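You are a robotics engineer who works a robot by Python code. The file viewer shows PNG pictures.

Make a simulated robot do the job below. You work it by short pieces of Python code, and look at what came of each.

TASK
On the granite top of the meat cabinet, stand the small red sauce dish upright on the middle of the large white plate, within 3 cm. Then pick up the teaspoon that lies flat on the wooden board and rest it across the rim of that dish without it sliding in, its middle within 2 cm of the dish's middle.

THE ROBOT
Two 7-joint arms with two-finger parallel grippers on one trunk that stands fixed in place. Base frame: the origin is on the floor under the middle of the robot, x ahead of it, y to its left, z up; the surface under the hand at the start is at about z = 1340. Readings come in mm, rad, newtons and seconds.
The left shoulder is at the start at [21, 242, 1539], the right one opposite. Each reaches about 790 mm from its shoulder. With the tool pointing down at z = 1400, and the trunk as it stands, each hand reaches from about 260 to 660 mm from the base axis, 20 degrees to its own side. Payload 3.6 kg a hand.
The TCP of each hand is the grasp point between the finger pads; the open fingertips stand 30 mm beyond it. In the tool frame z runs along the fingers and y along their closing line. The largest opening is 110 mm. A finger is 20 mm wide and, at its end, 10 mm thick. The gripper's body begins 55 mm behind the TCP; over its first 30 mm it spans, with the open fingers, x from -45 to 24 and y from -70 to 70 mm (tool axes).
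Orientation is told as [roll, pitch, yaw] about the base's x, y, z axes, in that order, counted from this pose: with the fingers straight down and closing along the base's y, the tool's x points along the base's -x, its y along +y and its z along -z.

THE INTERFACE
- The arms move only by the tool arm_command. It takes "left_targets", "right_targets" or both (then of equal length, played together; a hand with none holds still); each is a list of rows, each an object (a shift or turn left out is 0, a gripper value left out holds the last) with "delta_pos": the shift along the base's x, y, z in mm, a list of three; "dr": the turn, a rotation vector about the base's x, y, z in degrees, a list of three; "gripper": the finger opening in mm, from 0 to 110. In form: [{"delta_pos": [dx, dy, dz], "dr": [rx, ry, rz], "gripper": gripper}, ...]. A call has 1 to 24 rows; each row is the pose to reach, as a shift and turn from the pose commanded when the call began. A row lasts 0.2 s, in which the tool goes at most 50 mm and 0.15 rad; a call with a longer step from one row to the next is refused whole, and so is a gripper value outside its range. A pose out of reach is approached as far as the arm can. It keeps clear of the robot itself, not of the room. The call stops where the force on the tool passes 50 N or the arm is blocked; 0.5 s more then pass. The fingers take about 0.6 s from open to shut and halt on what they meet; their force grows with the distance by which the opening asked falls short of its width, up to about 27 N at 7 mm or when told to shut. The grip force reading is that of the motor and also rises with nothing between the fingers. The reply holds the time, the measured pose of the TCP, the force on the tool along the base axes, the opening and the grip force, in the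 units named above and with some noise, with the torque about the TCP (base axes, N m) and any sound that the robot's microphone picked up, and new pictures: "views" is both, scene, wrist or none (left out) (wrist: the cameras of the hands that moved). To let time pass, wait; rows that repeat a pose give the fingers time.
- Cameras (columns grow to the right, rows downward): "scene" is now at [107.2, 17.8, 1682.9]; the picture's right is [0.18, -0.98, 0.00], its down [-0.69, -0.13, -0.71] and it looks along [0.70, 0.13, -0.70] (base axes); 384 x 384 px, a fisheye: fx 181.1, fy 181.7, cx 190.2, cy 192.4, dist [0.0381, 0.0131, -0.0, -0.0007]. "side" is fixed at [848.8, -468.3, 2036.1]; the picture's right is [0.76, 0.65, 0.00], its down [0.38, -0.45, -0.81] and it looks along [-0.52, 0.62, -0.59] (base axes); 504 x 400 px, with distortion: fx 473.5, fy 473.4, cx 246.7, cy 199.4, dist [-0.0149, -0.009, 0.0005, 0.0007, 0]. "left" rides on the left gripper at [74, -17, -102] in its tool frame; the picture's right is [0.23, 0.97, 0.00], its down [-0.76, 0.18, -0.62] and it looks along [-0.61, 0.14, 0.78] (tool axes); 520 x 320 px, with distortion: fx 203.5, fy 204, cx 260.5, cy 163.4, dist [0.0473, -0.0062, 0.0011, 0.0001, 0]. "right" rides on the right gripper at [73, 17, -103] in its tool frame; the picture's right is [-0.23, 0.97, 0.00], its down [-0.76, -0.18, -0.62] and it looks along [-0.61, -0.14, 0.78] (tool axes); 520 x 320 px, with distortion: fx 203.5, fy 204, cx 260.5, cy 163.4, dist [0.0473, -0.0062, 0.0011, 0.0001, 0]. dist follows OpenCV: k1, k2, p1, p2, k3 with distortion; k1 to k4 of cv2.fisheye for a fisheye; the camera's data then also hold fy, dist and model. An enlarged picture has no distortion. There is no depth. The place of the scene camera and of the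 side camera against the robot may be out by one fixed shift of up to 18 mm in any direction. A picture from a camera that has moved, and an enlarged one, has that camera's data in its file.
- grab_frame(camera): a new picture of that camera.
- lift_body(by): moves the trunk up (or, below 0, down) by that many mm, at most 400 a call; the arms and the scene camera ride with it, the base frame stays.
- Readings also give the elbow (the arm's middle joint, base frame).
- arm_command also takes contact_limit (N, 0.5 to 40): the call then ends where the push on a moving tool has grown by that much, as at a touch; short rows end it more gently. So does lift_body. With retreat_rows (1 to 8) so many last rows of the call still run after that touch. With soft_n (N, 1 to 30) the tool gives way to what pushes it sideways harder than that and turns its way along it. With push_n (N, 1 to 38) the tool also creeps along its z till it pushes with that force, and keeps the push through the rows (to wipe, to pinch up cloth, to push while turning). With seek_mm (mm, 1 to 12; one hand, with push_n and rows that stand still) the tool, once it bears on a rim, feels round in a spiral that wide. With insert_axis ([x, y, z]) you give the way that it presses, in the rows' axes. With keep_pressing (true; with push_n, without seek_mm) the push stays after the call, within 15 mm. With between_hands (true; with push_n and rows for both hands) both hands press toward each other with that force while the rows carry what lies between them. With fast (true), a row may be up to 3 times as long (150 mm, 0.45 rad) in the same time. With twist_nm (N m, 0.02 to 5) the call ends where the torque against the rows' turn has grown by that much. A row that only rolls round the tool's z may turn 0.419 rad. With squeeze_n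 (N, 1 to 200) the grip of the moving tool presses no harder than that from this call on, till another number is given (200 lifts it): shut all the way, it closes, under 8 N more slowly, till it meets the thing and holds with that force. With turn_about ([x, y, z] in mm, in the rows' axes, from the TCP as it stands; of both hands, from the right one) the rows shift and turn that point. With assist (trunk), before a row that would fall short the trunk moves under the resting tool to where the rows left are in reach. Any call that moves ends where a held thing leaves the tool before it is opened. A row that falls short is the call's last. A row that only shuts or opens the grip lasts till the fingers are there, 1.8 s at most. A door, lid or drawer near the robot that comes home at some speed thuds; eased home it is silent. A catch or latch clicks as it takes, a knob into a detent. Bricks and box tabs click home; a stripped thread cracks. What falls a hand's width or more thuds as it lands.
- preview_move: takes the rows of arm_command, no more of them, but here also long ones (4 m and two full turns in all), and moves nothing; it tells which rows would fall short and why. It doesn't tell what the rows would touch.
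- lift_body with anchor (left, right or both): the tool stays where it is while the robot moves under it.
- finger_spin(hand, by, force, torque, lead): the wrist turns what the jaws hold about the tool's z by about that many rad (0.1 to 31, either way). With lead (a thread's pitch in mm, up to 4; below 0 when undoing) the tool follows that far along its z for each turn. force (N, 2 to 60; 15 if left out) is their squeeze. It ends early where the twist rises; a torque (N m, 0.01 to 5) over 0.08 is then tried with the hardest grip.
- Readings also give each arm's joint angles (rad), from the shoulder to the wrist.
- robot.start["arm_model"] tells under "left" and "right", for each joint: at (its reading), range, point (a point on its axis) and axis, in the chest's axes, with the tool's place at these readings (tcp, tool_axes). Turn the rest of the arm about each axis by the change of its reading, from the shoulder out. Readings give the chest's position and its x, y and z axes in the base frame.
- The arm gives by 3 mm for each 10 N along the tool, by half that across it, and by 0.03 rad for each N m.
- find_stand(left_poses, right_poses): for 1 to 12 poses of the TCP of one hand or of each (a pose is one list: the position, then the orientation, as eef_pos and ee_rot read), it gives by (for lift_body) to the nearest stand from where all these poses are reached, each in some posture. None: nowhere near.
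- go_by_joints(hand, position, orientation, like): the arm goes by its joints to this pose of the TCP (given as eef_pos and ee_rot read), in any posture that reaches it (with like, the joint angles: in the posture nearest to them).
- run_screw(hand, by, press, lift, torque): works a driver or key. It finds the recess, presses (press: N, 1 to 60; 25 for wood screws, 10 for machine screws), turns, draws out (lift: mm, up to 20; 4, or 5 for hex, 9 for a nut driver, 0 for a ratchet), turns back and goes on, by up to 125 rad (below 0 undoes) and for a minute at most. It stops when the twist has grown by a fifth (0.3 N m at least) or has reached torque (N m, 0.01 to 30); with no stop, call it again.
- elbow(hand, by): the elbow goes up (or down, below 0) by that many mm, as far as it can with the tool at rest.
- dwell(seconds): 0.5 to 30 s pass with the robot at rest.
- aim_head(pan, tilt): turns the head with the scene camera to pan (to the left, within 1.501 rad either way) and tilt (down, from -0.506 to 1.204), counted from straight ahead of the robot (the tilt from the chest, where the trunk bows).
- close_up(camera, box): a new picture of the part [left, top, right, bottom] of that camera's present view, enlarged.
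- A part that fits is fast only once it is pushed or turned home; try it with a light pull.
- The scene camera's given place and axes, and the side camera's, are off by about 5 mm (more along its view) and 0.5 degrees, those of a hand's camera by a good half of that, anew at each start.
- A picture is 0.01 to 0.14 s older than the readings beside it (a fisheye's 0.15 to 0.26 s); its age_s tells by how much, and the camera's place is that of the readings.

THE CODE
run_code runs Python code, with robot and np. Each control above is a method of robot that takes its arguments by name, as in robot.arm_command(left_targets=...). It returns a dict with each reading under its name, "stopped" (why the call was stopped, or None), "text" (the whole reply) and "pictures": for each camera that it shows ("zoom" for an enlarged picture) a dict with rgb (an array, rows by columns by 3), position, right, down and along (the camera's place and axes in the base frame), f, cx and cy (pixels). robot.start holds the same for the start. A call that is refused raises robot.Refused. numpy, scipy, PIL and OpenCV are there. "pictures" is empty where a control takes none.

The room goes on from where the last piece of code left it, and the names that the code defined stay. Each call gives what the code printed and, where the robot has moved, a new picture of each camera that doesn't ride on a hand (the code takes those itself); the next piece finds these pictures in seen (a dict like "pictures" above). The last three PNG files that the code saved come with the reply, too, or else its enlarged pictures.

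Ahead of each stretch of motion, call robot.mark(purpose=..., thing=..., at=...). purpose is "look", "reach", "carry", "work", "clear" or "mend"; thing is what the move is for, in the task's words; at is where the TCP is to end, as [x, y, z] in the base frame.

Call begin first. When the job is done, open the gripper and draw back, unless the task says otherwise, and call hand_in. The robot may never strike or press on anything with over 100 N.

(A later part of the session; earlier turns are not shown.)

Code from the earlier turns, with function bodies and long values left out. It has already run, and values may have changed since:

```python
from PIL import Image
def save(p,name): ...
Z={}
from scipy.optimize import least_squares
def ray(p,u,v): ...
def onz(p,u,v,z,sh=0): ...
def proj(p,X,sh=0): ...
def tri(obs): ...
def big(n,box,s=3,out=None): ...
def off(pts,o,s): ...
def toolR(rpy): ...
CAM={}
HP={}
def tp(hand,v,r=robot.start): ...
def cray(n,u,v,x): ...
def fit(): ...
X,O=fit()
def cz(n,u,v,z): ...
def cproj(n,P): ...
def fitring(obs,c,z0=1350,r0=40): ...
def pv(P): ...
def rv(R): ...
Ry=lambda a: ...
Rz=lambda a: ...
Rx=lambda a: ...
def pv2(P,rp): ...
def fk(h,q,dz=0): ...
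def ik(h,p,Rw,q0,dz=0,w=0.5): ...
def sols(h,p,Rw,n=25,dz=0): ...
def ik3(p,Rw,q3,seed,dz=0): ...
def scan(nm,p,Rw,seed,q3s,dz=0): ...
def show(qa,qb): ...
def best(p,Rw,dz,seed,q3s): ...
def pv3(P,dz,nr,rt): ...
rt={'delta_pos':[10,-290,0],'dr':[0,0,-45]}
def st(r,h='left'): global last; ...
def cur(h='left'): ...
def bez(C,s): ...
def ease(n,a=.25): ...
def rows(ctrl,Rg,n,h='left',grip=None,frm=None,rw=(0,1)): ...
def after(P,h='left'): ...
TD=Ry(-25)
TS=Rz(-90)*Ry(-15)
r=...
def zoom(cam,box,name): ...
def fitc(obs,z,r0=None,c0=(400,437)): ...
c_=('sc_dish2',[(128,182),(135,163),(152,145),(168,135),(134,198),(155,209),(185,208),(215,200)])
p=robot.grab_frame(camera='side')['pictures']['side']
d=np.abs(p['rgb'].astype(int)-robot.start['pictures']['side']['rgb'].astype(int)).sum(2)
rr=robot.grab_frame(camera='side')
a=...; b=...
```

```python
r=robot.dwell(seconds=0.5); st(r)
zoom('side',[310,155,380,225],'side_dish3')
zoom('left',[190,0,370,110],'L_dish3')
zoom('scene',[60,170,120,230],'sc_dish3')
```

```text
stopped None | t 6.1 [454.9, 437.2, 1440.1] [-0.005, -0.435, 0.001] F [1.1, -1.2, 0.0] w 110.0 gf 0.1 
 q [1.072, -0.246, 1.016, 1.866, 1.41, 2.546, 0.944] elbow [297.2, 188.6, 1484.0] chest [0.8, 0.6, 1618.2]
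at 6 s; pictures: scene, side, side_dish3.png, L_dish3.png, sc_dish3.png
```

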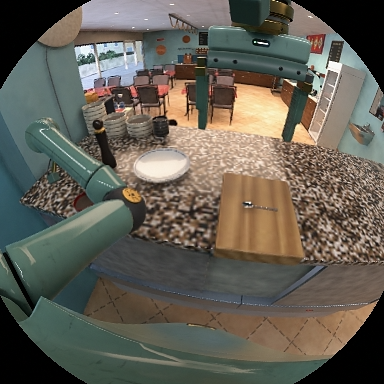

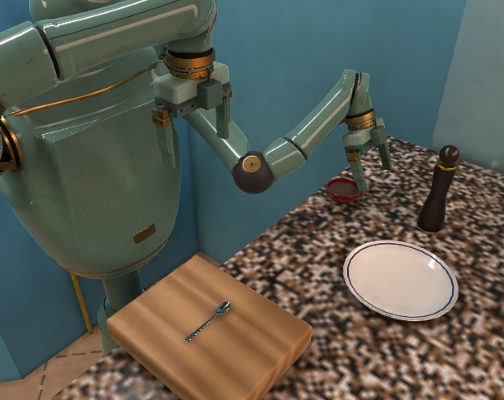

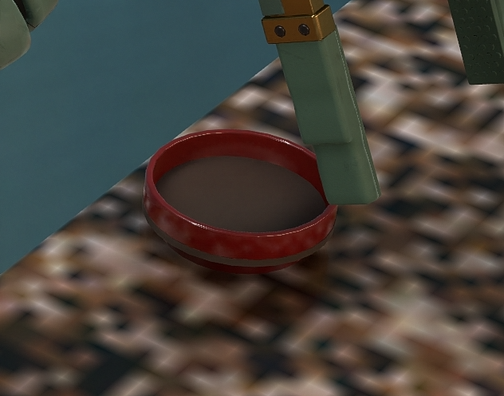

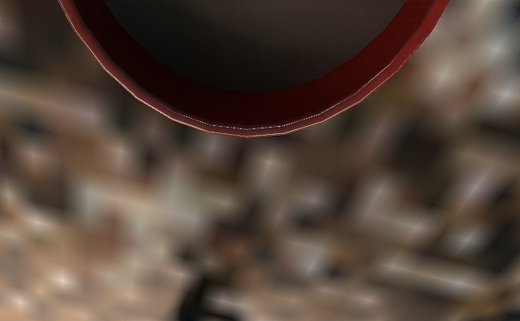

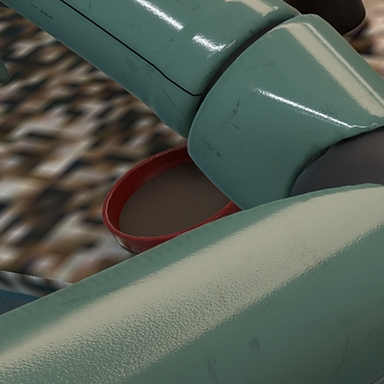

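```python
print(fitc([('sc_dish3',[(106,215),(112,192),(135,168),(160,155),(185,149),(115,232),(140,238),(165,236),(232,205)])],1364.8,40.3))
G=np.array([385,423,1376.5])
rw_=rows([[400,423,1440],[378,423,1415],G],TD,8)
rest=[([390,423,1420],TD),([500,320,1430],TD),([628,233,1420],TD),([628,233,1383],TD),([600,233,1450],TD),([449,-100,1460],TS),([449,-100,1416],TS),([449,-100,1460],TS),([628,233,1440],Ry(-15)),([628,233,1398],Ry(-15))]
Lt=rw_+after(rest); k=len(rw_)+4
pr=robot.preview_move(left_targets=Lt,right_targets=[({'delta_pos':[0,0,0]} if i<k else rt) for i in range(len(Lt))])['text']; print(pr)
print([np.round(cur()[0]+o['delta_pos']).tolist() for o in rw_])
if pr.startswith('every'):
    robot.mark(purpose='reach',thing='small red sauce dish',at=G.tolist())
    r=robot.arm_command(left_targets=rw_,views='wrist'); st(r); Image.fromarray(r['pictures']['left']['rgb']).resize((1040,640),Image.LANCZOS).save('l.png')
    zoom('side',[300,140,390,220],'side_g')
```

```text
(array([392.1, 422.2,  40. ]), np.float64(2.1))
every row is in reach
[[450.0, 436.0, 1440.0], [437.0, 433.0, 1439.0], [419.0, 429.0, 1435.0], [402.0, 426.0, 1427.0], [389.0, 424.0, 1413.0], [384.0, 423.0, 1395.0], [384.0, 423.0, 1381.0], [385.0, 423.0, 1376.0]]
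stopped None | t 8.2 [383.6, 423.3, 1376.2] [-0.005, -0.435, 0.001] F [1.6, 0.2, 1.0] w 110.0 gf 0.0 
 q [0.904, -0.356, 1.14, 2.126, 1.513, 2.532, 0.796] elbow [268.1, 157.4, 1443.3] chest [0.7, 0.5, 1618.2]
at 8 s; pictures: scene, side, l.png, side_g.png
```

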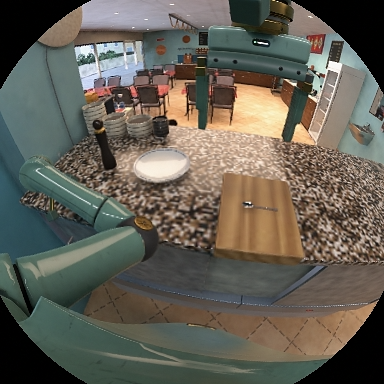

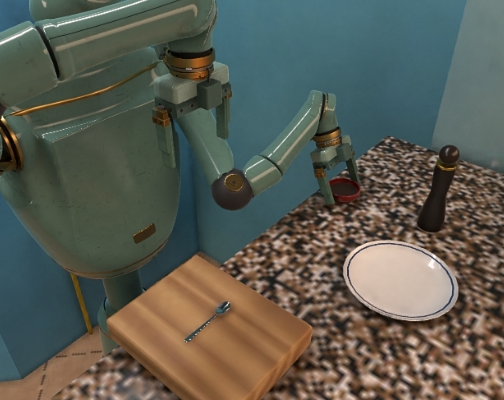

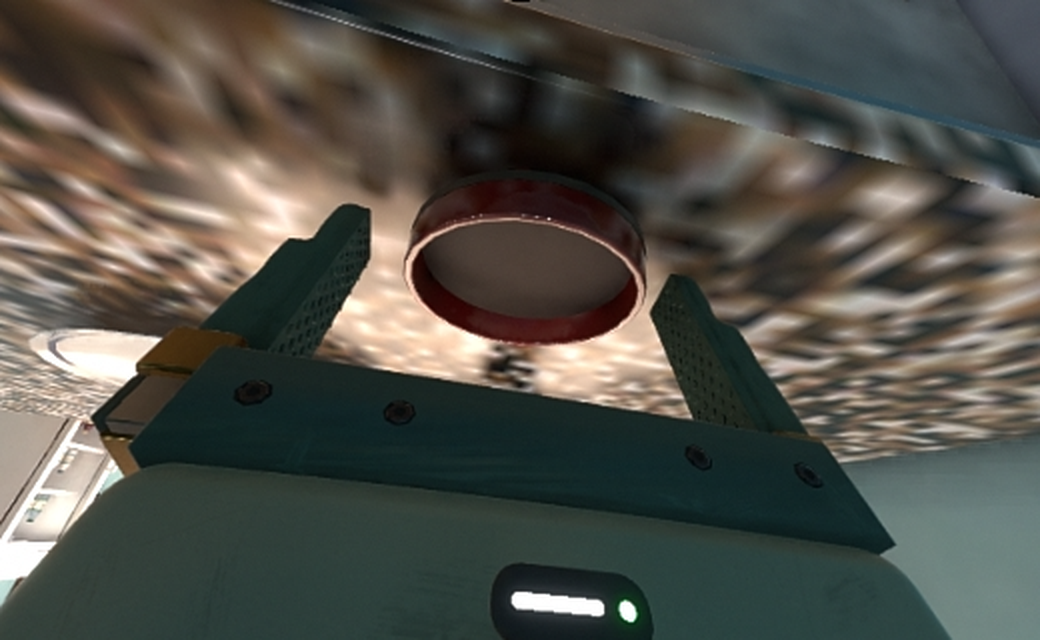

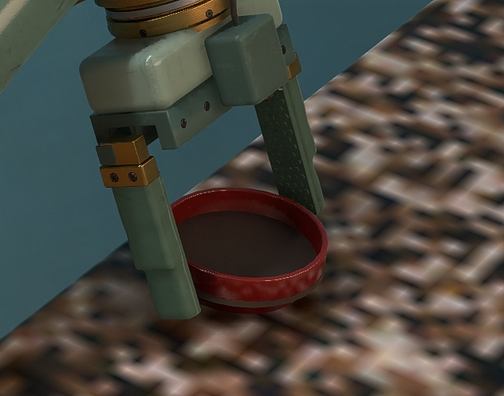

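```python
def reg(r,name):
    Z[name]=r['pictures']['left'];CAM[name]='left';HP[name]=toolR(r['left_ee_rot'])
reg(r,'l2')
rimL=off([(408,265),(420,240),(460,221),(510,217),(560,226),(605,247),(634,272),(641,295),(625,321),(585,338),(530,342),(470,328),(425,298)],(0,0),2)
def fitc3(obs,r0,c0):
    s=least_squares(lambda x:[np.linalg.norm(cz(n,u,v,x[2])[:2]-x[:2])-r0 for n,L in obs for u,v in L],c0); return s.x.round(1),np.abs(s.fun).max().round(1)
print(fitc([('l2',rimL)],1364.8),fitc3([('l2',rimL)],40.3,[393,423,1365]))
for t in [[10,-55,30],[-10,-55,30],[10,55,30],[-10,55,30]]: print(tp('left',t,last).round(1),cproj('side_g',tp('left',t,last)).round())
```

```text
(array([391.1, 423. ,  38.2]), np.float64(1.6)) (array([ 397.4,  423.9, 1360.9]), np.float64(1.7))
[ 387.1  368.2 1345. ] [[170. 310.]]
[ 405.3  368.2 1353.5] [[203. 310.]]
[ 387.2  478.2 1344.5] [[285. 216.]]
[ 405.4  478.2 1353. ] [[318. 215.]]
at 8 s; pictures: none, as the robot has not moved
```

```python
r=robot.arm_command(left_targets=[{'gripper':0}],squeeze_n=15,views='wrist'); st(r); reg(r,'l3'); Image.fromarray(r['pictures']['left']['rgb']).resize((1040,640),Image.LANCZOS).save('l.png')
zoom('side',[300,140,390,220],'side_g2')
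zoom('side',[330,210,470,350],'side_plate2')
```

```text
stopped None | t 9.9 [383.9, 423.1, 1376.5] [0.003, -0.438, -0.001] F [-0.3, 0.2, 0.0] w 83.5 gf 13.3 
 q [0.897, -0.358, 1.133, 2.131, 1.527, 2.527, 0.805] elbow [263.9, 155.4, 1439.6] chest [0.7, 0.6, 1618.2]
at 10 s; pictures: scene, side, l.png, side_g2.png, side_plate2.png
```

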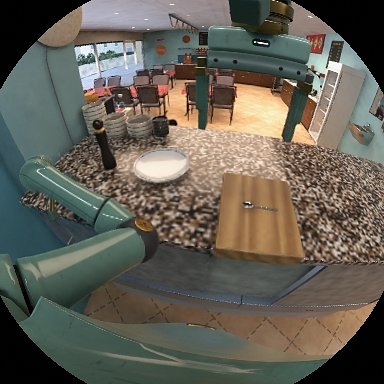

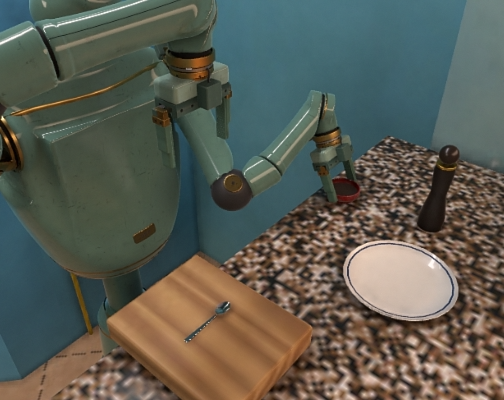

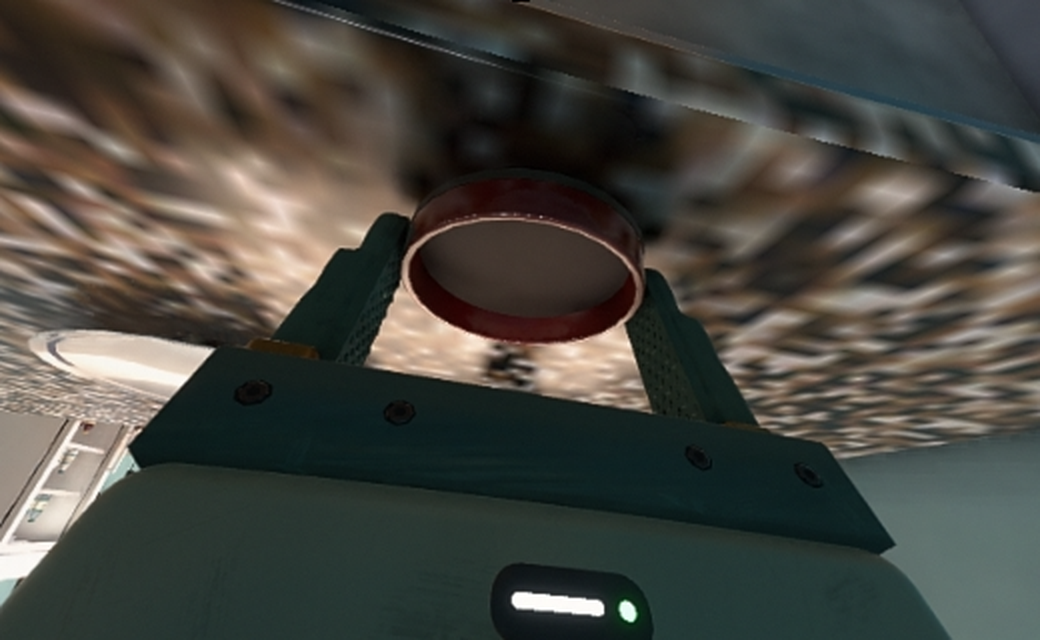

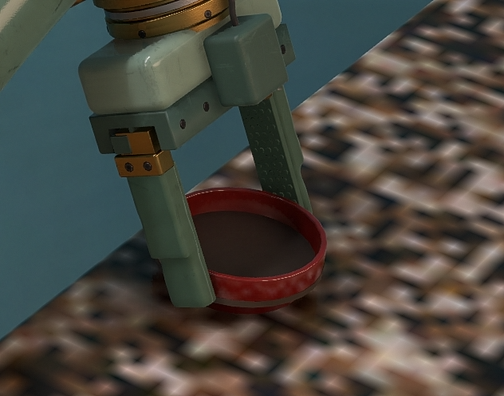

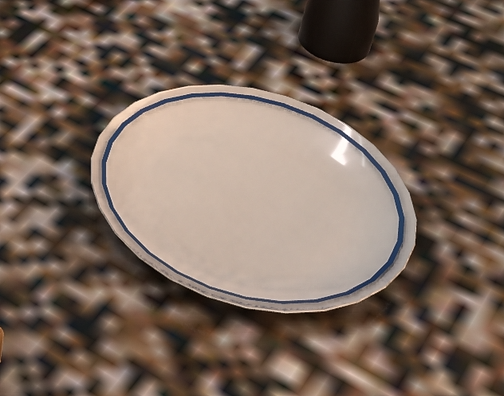

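```python
rw_=rows([[384,423,1450],[480,330,1440],[627,233,1455],[627,233,1400]],TD,14)
print([np.round(cur()[0]+o['delta_pos']).tolist() for o in rw_])
rest=[([627,233,1383],TD),([600,233,1450],TD),([449,-100,1460],TS),([449,-100,1416],TS),([449,-100,1460],TS),([628,233,1440],Ry(-15)),([628,233,1398],Ry(-15))]
Lt=rw_+after(rest); k=len(rw_)+1
pr=robot.preview_move(left_targets=Lt,right_targets=[({'delta_pos':[0,0,0]} if i<k else rt) for i in range(len(Lt))])['text']; print(pr)
if pr.startswith('every'):
    robot.mark(purpose='carry',thing='small red sauce dish',at=[627,233,1382])
    r=robot.arm_command(left_targets=rw_,views='wrist'); st(r); reg(r,'l4'); Image.fromarray(r['pictures']['left']['rgb']).resize((1040,640),Image.LANCZOS).save('l.png')
    zoom('side',[330,210,470,350],'side_plate3')
```

```text
[[384.0, 423.0, 1381.0], [387.0, 420.0, 1395.0], [398.0, 410.0, 1413.0], [420.0, 391.0, 1426.0], [445.0, 370.0, 1434.0], [471.0, 348.0, 1438.0], [497.0, 328.0, 1440.0], [524.0, 307.0, 1440.0], [551.0, 287.0, 1439.0], [577.0, 268.0, 1435.0], [603.0, 249.0, 1428.0], [620.0, 237.0, 1417.0], [627.0, 233.0, 1405.0], [627.0, 233.0, 1400.0]]
every row is in reach
stopped None | t 13.0 [628.4, 231.9, 1399.6] [0.001, -0.435, 0.001] F [0.7, -0.5, -1.1] w 83.5 gf 13.1 
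 q [0.944, -0.227, 0.328, 1.199, 2.131, 1.998, 2.267] elbow [282.8, 182.2, 1460.9] chest [1.0, 0.0, 1619.3]
at 13 s; pictures: scene, side, l.png, side_plate3.png
```

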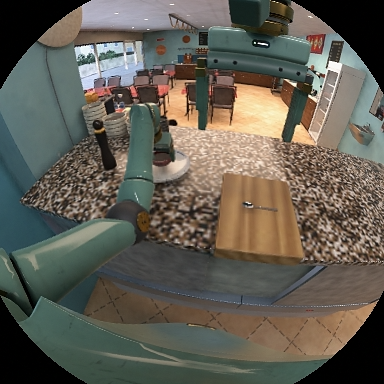

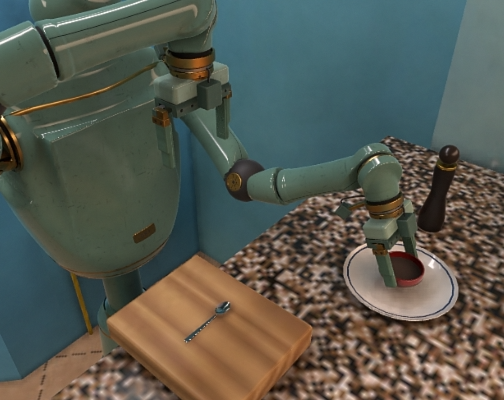

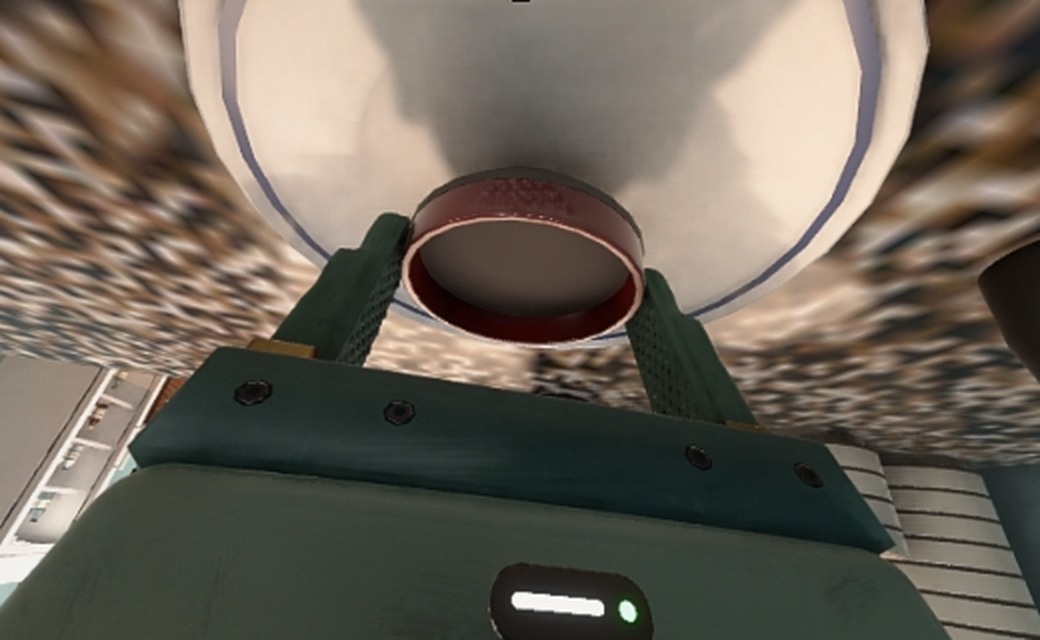

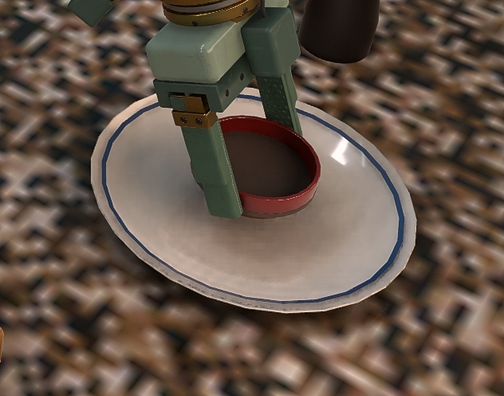

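```python
plL=off([(181,10),(187,80),(210,140),(245,195),(285,238),(700,316),(760,294),(825,252),(872,205),(911,135),(929,45)],(0,0),2)
pc=fitc([('l4',plL)],1356.8,c0=(637,233)); print(pc,fitc3([('l4',plL)],110,[637,233,1357]))
if np.linalg.norm(pc[0][:2]-[637,233])<10:
    r=robot.arm_command(left_targets=[{'delta_pos':[0,0,-d]} for d in (4,8,11,13,15,17,19,21,23,25)],contact_limit=3,views='wrist'); st(r); reg(r,'l5'); Image.fromarray(r['pictures']['left']['rgb']).resize((1040,640),Image.LANCZOS).save('l.png')
    zoom('side',[360,240,445,310],'side_plate4')
```

```text
(array([632.1, 231.9, 107.2]), np.float64(3.6)) (array([ 635.1,  232.3, 1354.1]), np.float64(3.8))
stopped stopped in row 9 (left hand): the force on the tool changed by as much as was asked; the commanded pose now lies on the row's line, as far along as the tool got | t 15.4 [627.1, 232.0, 1380.7] [0.002, -0.436, 0.002] F [0.2, 0.3, -1.4] w 83.5 gf 13.6 
 q [0.918, -0.236, 0.351, 1.187, 2.154, 1.93, 2.292] elbow [279.2, 179.2, 1452.0] chest [1.0, 0.0, 1619.3]
at 15 s; pictures: scene, side, l.png, side_plate4.png
```

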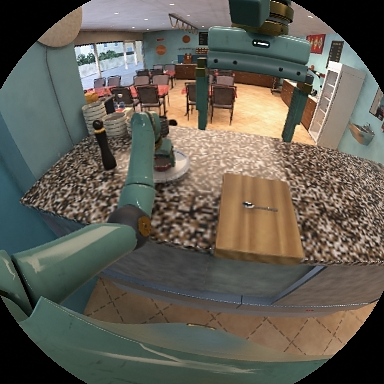

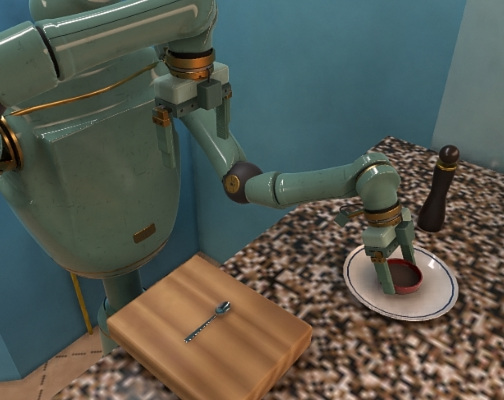

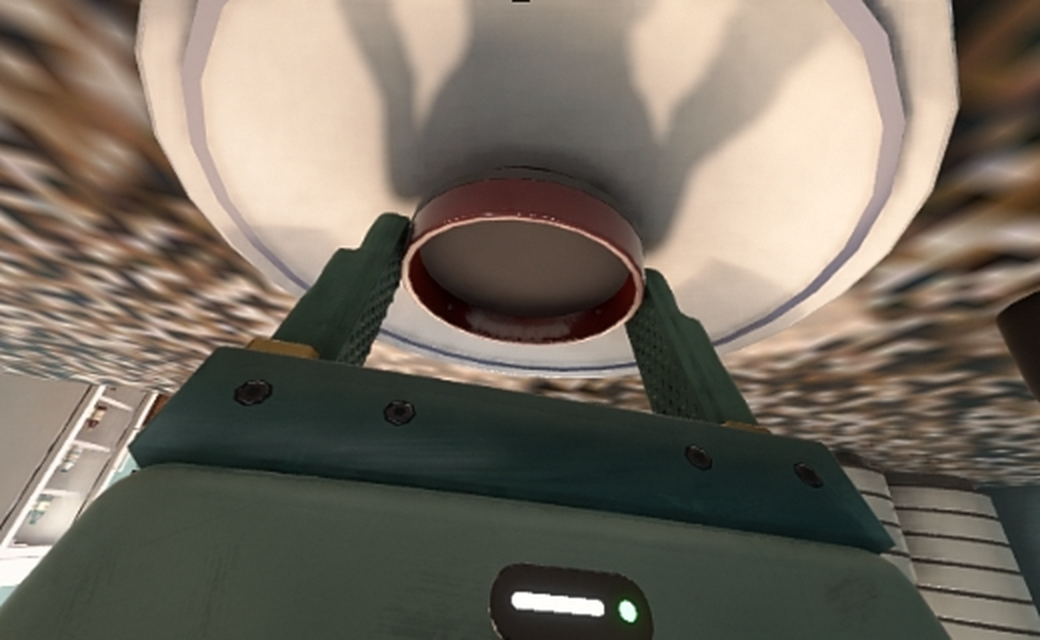

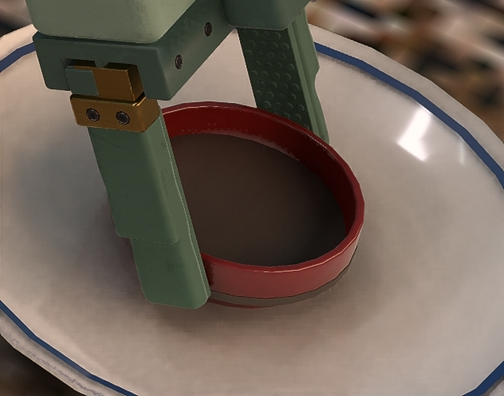

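```python
zoom('side',[178,294,238,348],'side_spoon2')
zoom('scene',[236,183,284,231],'sc_spoon2')
p=robot.grab_frame(camera='right')['pictures']['right']; uv=proj(p,[449,-110,1392])[0]; print(uv)
zoom('right',[int(uv[0]-32),int(uv[1]-20),int(uv[0]+32),int(uv[1]+20)],'R_spoon2')
for n in ['side_spoon2','sc_spoon2','R_spoon2']:
    print(n,Z[n]['f'],[cproj(n,O[k]).round(1).tolist() for k in('hend','neck','tip')]); h,w=Z[n]['rgb'].shape[:2]; big(n,(0,0,w,h),2 if n!='sc_spoon2' else 3)
```

```text
[225.95888994 121.93485632]
side_spoon2 3453.9 [[[89.7, 344.9]], [[314.0, 151.7]], [[405.3, 58.5]]]
sc_spoon2 1229.6 [[[321.9, 209.5]], [[126.0, 180.5]], [[41.9, 162.5]]]
R_spoon2 1641.6 [[[77.5, 231.8]], [[340.8, 176.2]], [[463.2, 154.3]]]
at 15 s; pictures: side_spoon2_b.png, sc_spoon2_b.png, R_spoon2_b.png
```

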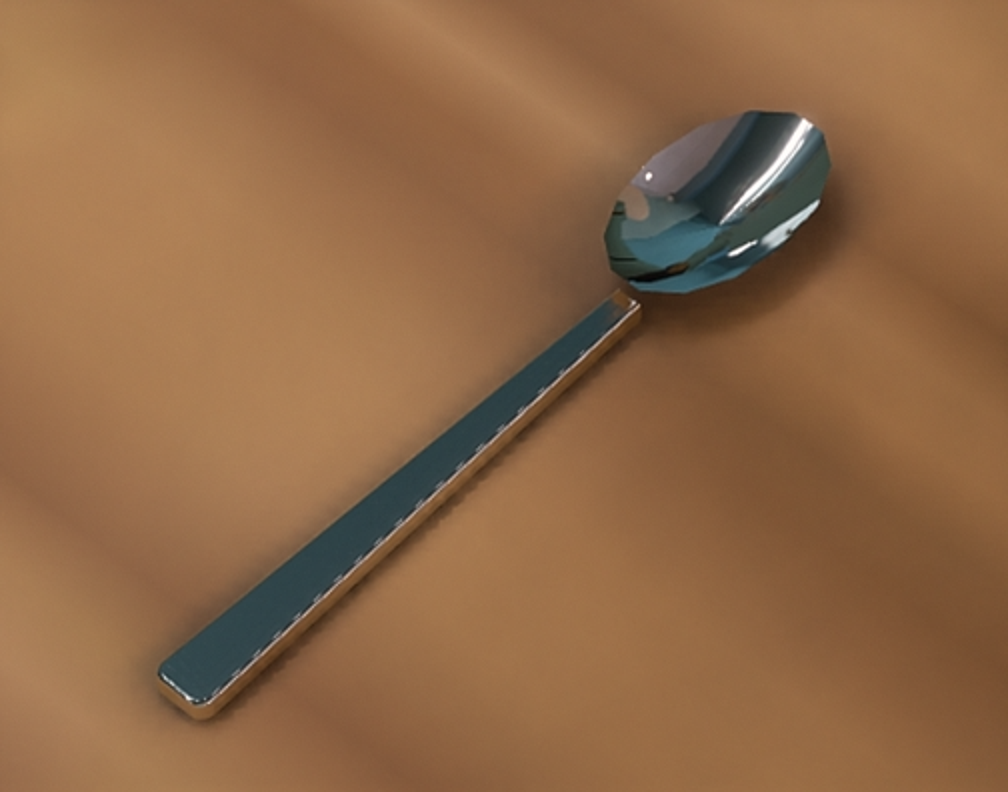

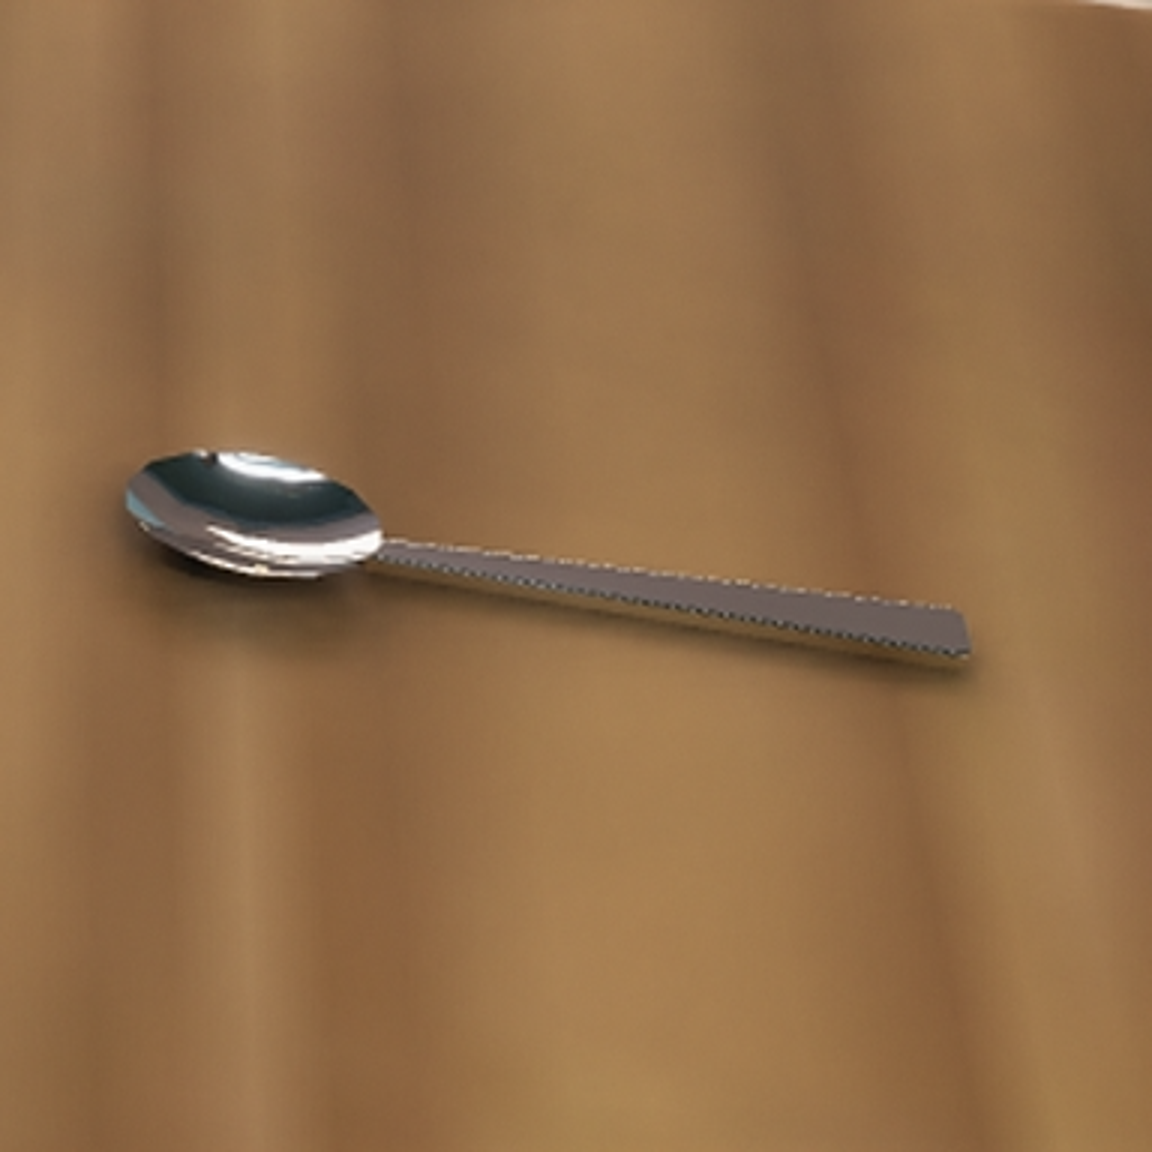

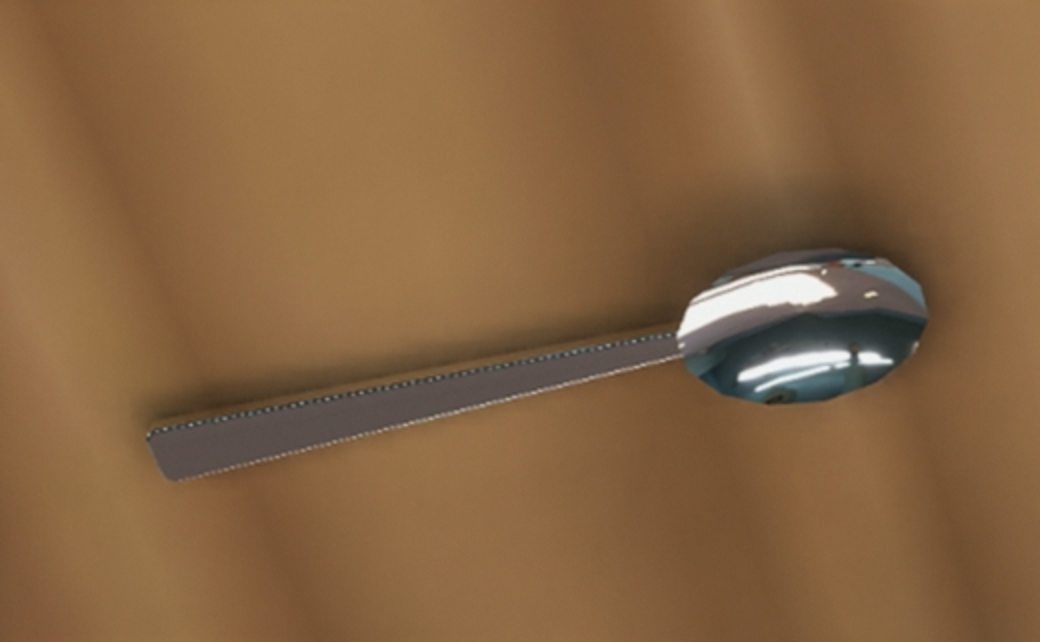

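```python
robot.mark(purpose='clear',thing='small red sauce dish',at=[615,232,1425])
rw_=[{'gripper':100}]+rows([[625,232,1410],[615,232,1425]],None,3)
r=robot.arm_command(left_targets=rw_,views='wrist'); st(r); reg(r,'l6'); Image.fromarray(r['pictures']['left']['rgb']).resize((1040,640),Image.LANCZOS).save('l.png')
zoom('left',[185,10,355,115],'L_dish6')
zoom('side',[360,240,445,310],'side_plate5')
for t in (8,10,12):
    TS=Rz(-90)*Ry(-t)
    rw_=rows([[570,190,1470],[455,0,1480],[449,-110,1450]],TS,16)
    rr_=rows([[365,-170,1675],[350,-320,1675]],Rz(-45),10,h='right'); rr_+= [rr_[-1]]*6
    rest=after([([449,-110,1418],TS),([449,-110,1450],TS),([560,80,1455],Rz(-45)*Ry(-t)),([636,232,1430],Ry(-t)),([636,232,1398],Ry(-t))])
    print(t,robot.preview_move(left_targets=rw_+rest,right_targets=rr_+[rr_[-1]]*len(rest))['text'])
```

```text
stopped None | t 16.8 [616.1, 232.2, 1423.9] [0.002, -0.436, 0.002] F [0.3, 0.4, -0.2] w 99.7 gf 0.1 
 q [0.935, -0.185, 0.236, 1.288, 2.11, 2.164, 2.215] elbow [285.8, 193.0, 1458.2] chest [0.4, 0.6, 1618.3]
8 every row is in reach
10 every row is in reach
12 every row is in reach
at 17 s; pictures: scene, side, l.png, L_dish6.png, side_plate5.png
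```

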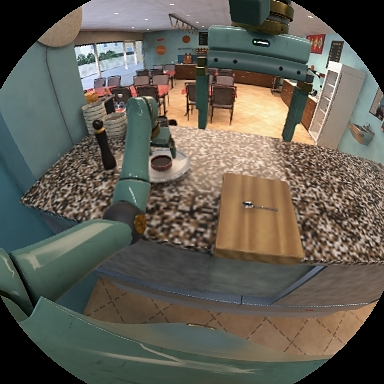

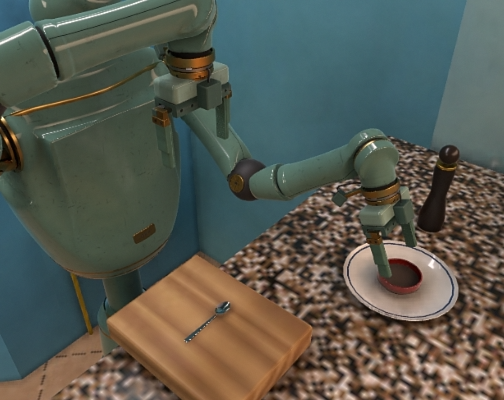

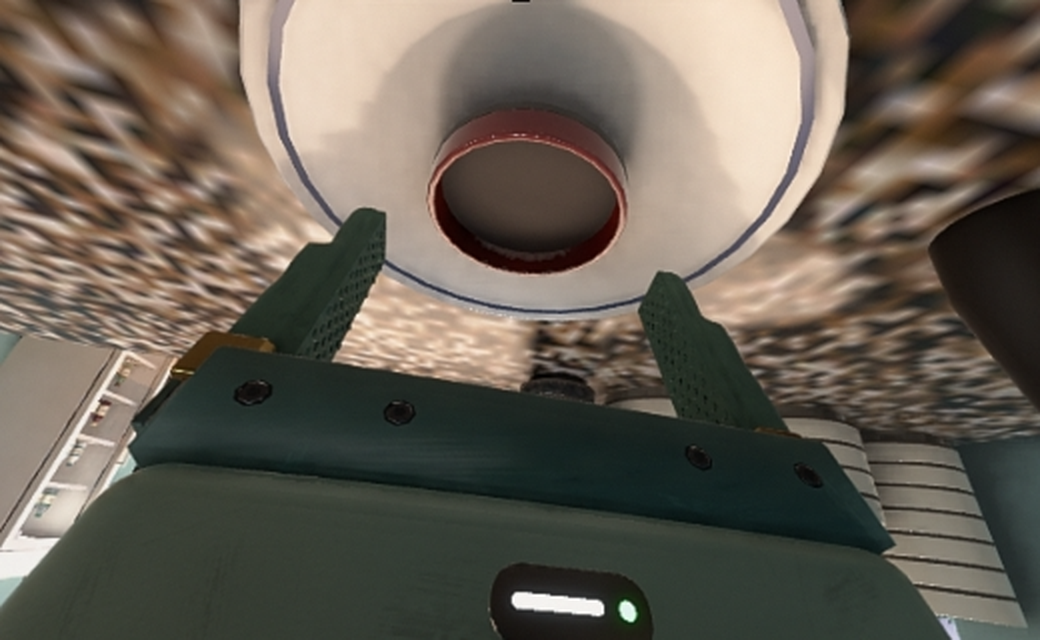

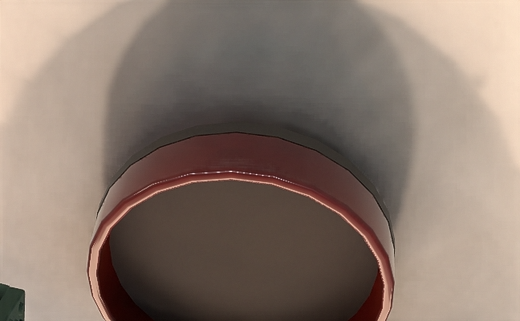

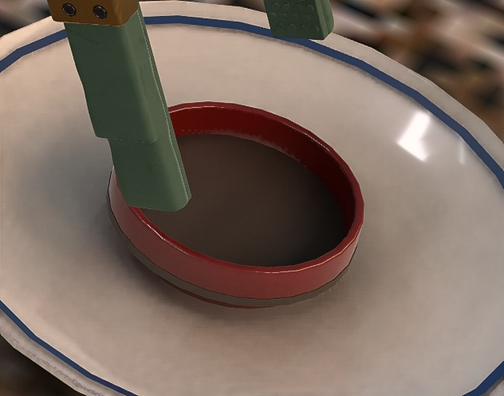

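```python
TS=Rz(-90)*Ry(-10)
rw_=rows([[570,190,1470],[455,-20,1485],[449,-111,1440]],TS,16,rw=(0,.95))
for i,o in enumerate(rw_):
    if i>=4: o['gripper']=28
rr_=rows([[365,-170,1675],[350,-320,1675]],Rz(-45),10,h='right'); rr_+= [rr_[-1]]*6
pr=robot.preview_move(left_targets=rw_,right_targets=rr_)['text']; print(pr)
if pr.startswith('every'):
    robot.mark(purpose='reach',thing='teaspoon',at=[449,-111,1420])
    r=robot.arm_command(left_targets=rw_,right_targets=rr_,views='wrist'); st(r); st(r,'right'); reg(r,'l7'); Image.fromarray(r['pictures']['left']['rgb']).resize((1040,640),Image.LANCZOS).save('l.png')
    zoom('left',[170,35,350,165],'L_sp7'); big('L_sp7',(0,0,520,321),2)
    zoom('side',[165,270,255,350],'side_sp7')
```

```text
every row is in reach
stopped None | t 20.4 [448.4, -110.1, 1440.5] [-0.001, -0.172, -1.574] F [-0.6, -0.3, 0.9] w 29.7 gf 0.0 
 q [1.049, -0.353, -0.665, 1.161, 2.641, 2.655, 1.429] elbow [279.5, 117.5, 1495.5] chest [-0.5, 0.1, 1618.3]
stopped None | t 20.4 [349.9, -319.6, 1675.3] [0.0, -0.002, -0.78] F [0.4, -0.3, -1.2] w 110.0 gf 0.0 
 q [2.539, 1.007, -2.0, 1.805, -1.883, 2.361, -2.473] elbow [136.1, -491.2, 1768.6] chest [-0.5, 0.1, 1618.3]
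at 20 s; pictures: scene, side, L_sp7.png, L_sp7_b.png, side_sp7.png
```

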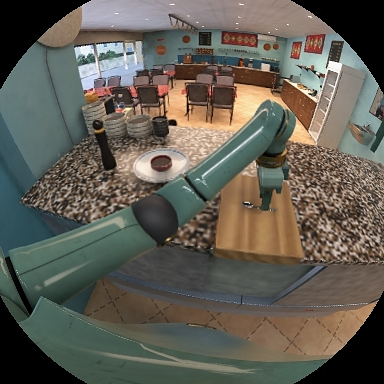

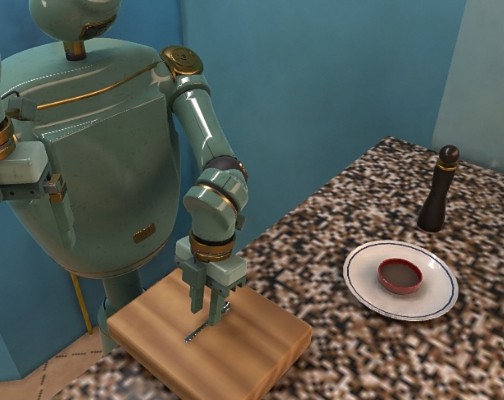

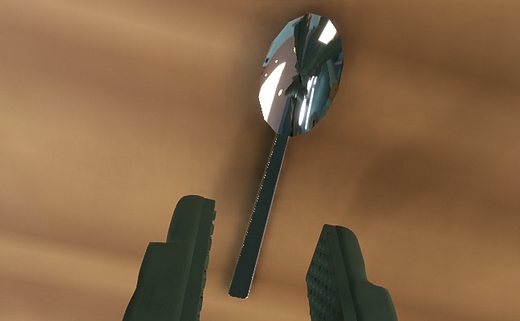

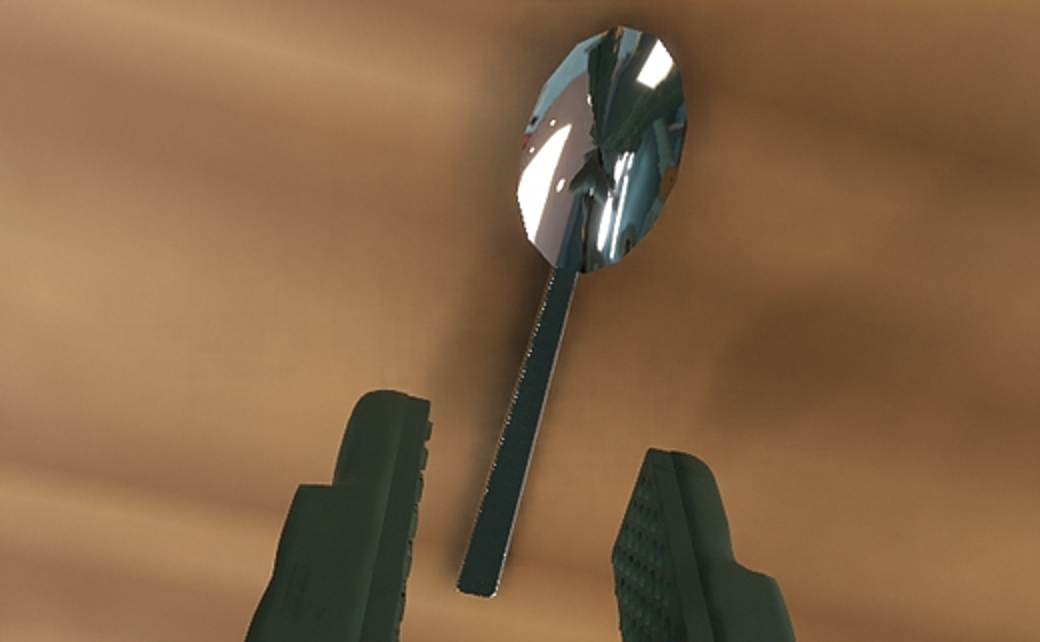

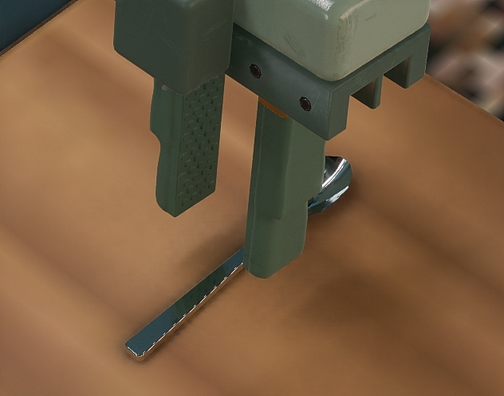

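```python
def ctri(obs):
    A=np.zeros((3,3));b=np.zeros(3);R=[]
    for n,u,v in obs:
        o,d=cray(n,u,v,X);M=np.eye(3)-np.outer(d,d);A+=M;b+=M@o;R.append((o,M))
    P=np.linalg.solve(A,b);return P.round(1),[round(float(np.linalg.norm(M@(P-o))),1) for o,M in R]
for z in (1389,1391.5):
    print(z,cz('L_sp7',238,297,z).round(1),cz('L_sp7',282.5,135,z).round(1),cz('L_sp7',313,13.5,z+4).round(1),cz('L_sp7',285,135,z+4).round(1))
print(ctri([('L_sp7',238,297),('side_sp7',132,351)]),ctri([('L_sp7',313,13.5),('side_spoon2',405,60)]))
w=last['left_gripper_width']/2
for t in [[10,-w,30],[-10,-w,30],[10,w,30],[-10,w,30]]: print(tp('left',t,last).round(1),(2*cproj('L_sp7',tp('left',t,last))).round(),cproj('side_sp7',tp('left',t,last)).round())
zoom('side',[360,240,445,310],'side_plate6'); zoom('scene',[128,130,194,196],'sc_plate6')
```

```text
1389 [ 448.8 -161.7 1389. ] [ 448.5  -90.5 1389. ] [ 447.2  -56.2 1393. ] [ 448.7  -88.2 1393. ]
1391.5 [ 448.5 -159.1 1391.5] [ 448.2  -89.1 1391.5] [ 446.9  -55.4 1395.5] [ 448.4  -86.9 1395.5]
(array([ 448.2, -161.9, 1389.3]), [0.7, 0.7]) (array([ 447.1,  -56.4, 1392.5]), [0.2, 0.2])
[ 433.5 -105.3 1409.2] [[436. 412.]] [[220. 189.]]
[ 433.5 -125.  1412.7] [[413. 527.]] [[178. 216.]]
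[ 463.2 -105.4 1409.2] [[635. 454.]] [[282. 233.]]
[ 463.2 -125.1 1412.6] [[597. 563.]] [[241. 262.]]
at 20 s; pictures: side_plate6.png, sc_plate6.png
```

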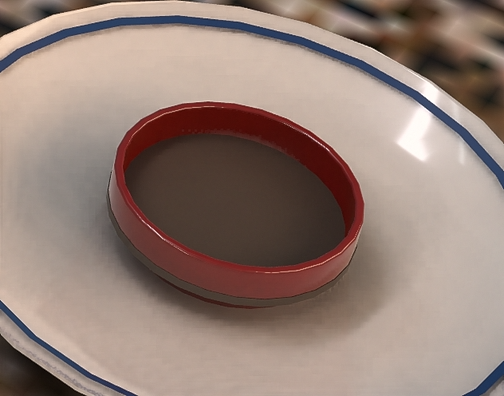

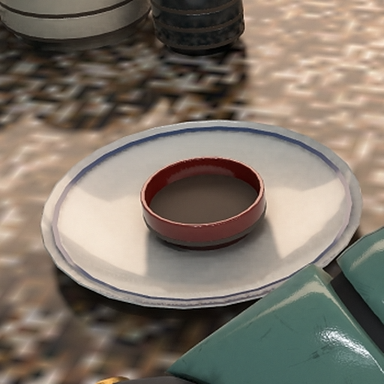

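```python
r=robot.arm_command(left_targets=[{'delta_pos':[-0.5,0.5,-d]} for d in (5,10,14,16.5,18,19.5,21,22.5,24,25.5,27)],contact_limit=3,views='wrist'); st(r); reg(r,'l8')
zoom('left',[170,45,350,175],'L_sp8'); big('L_sp8',(0,0,520,321),2)
zoom('side',[178,294,238,348],'side_sp8');zoom('scene',[236,183,284,231],'sc_sp8')
```

```text
stopped stopped in row 9 (left hand): the force on the tool changed by as much as was asked; the commanded pose now lies on the row's line, as far along as the tool got | t 22.7 [448.6, -110.2, 1421.2] [-0.002, -0.172, -1.574] F [0.3, 0.1, 1.3] w 28.0 gf 0.3 
 q [0.995, -0.361, -0.648, 1.162, 2.615, 2.611, 1.429] elbow [272.0, 116.9, 1483.5] chest [-0.8, -0.3, 1618.3]
at 23 s; pictures: scene, side, L_sp8_b.png, side_sp8.png, sc_sp8.png
```

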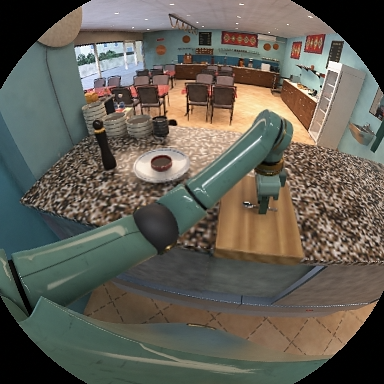

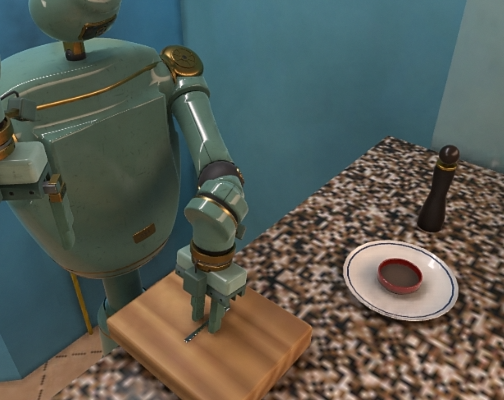

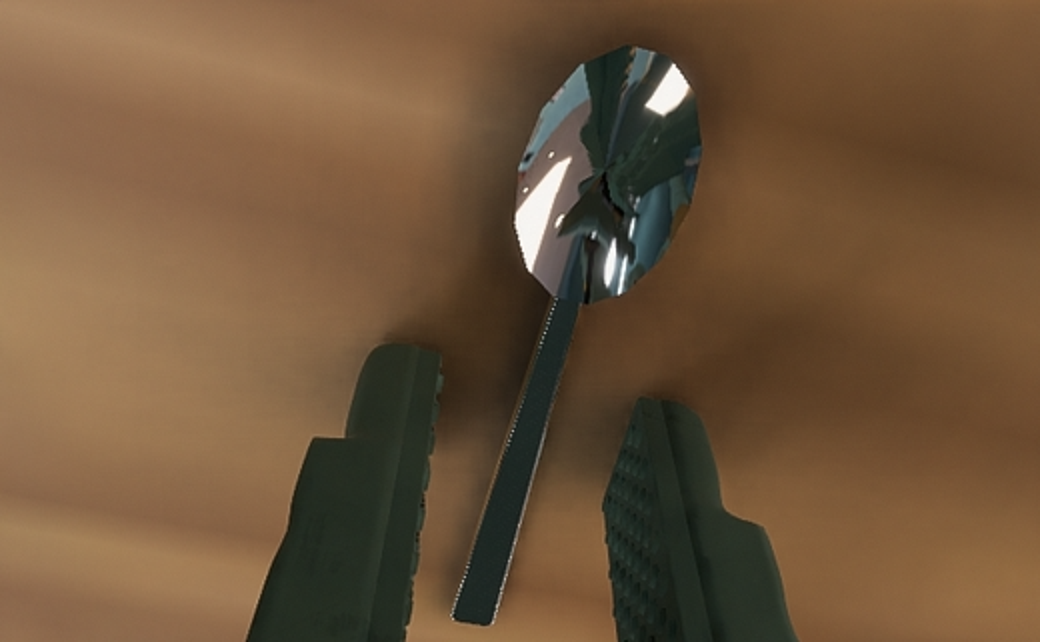

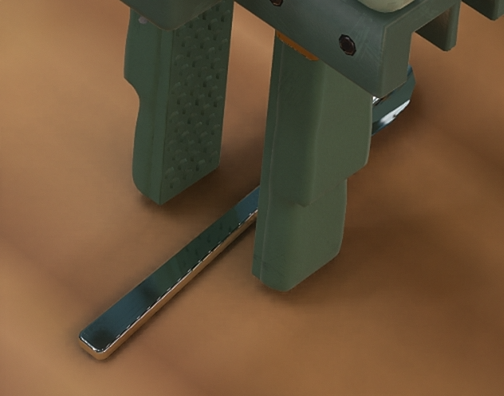

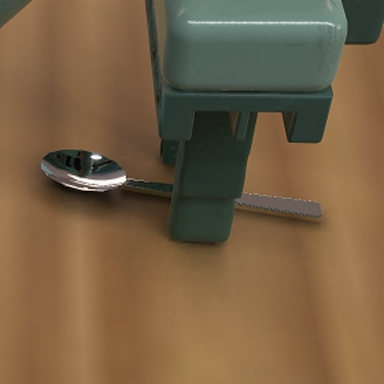

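```python
print('corner',ctri([('L_sp8',220.3,176.3),('side_sp8',220,165)]),tp('left',[10,-14,30],last))
print('hend top',ctri([('L_sp8',236,311),('side_sp8',90,345)]),ctri([('L_sp8',236,311),('side_sp8',90,345),('sc_sp8',321,210)]))
for z in (1388,1390,1392):
    print(z,'side',cz('side_sp8',220,165,z).round(1),cz('side_sp8',250,206,z).round(1),'L',cz('L_sp8',220.3,176.3,z).round(1),cz('L_sp8',274,187,z).round(1))
big('side_sp8',(60,120,380,380),3);big('sc_sp8',(110,130,330,270),4)
```

```text
corner (array([ 433.2, -105.4, 1387.3]), [0.8, 0.8]) [ 434.55523    -105.43232926 1389.95878121]
hend top (array([ 448.7, -162. , 1389.5]), [0.7, 0.7]) (array([ 448.9, -162.5, 1390. ]), [1.2, 0.6, 0.9])
1388 side [ 432.8 -106.  1388. ] [ 446.7 -110.1 1388. ] L [ 433.9 -104.4 1388. ] [ 449.8 -104.2 1388. ]
1390 side [ 434.1 -107.2 1390. ] [ 448.  -111.3 1390. ] L [ 433.8 -103.  1390. ] [ 449.5 -102.7 1390. ]
1392 side [ 435.4 -108.3 1392. ] [ 449.2 -112.4 1392. ] L [ 433.8 -101.5 1392. ] [ 449.1 -101.3 1392. ]
at 23 s; pictures: side_sp8_b.png, sc_sp8_b.png
```

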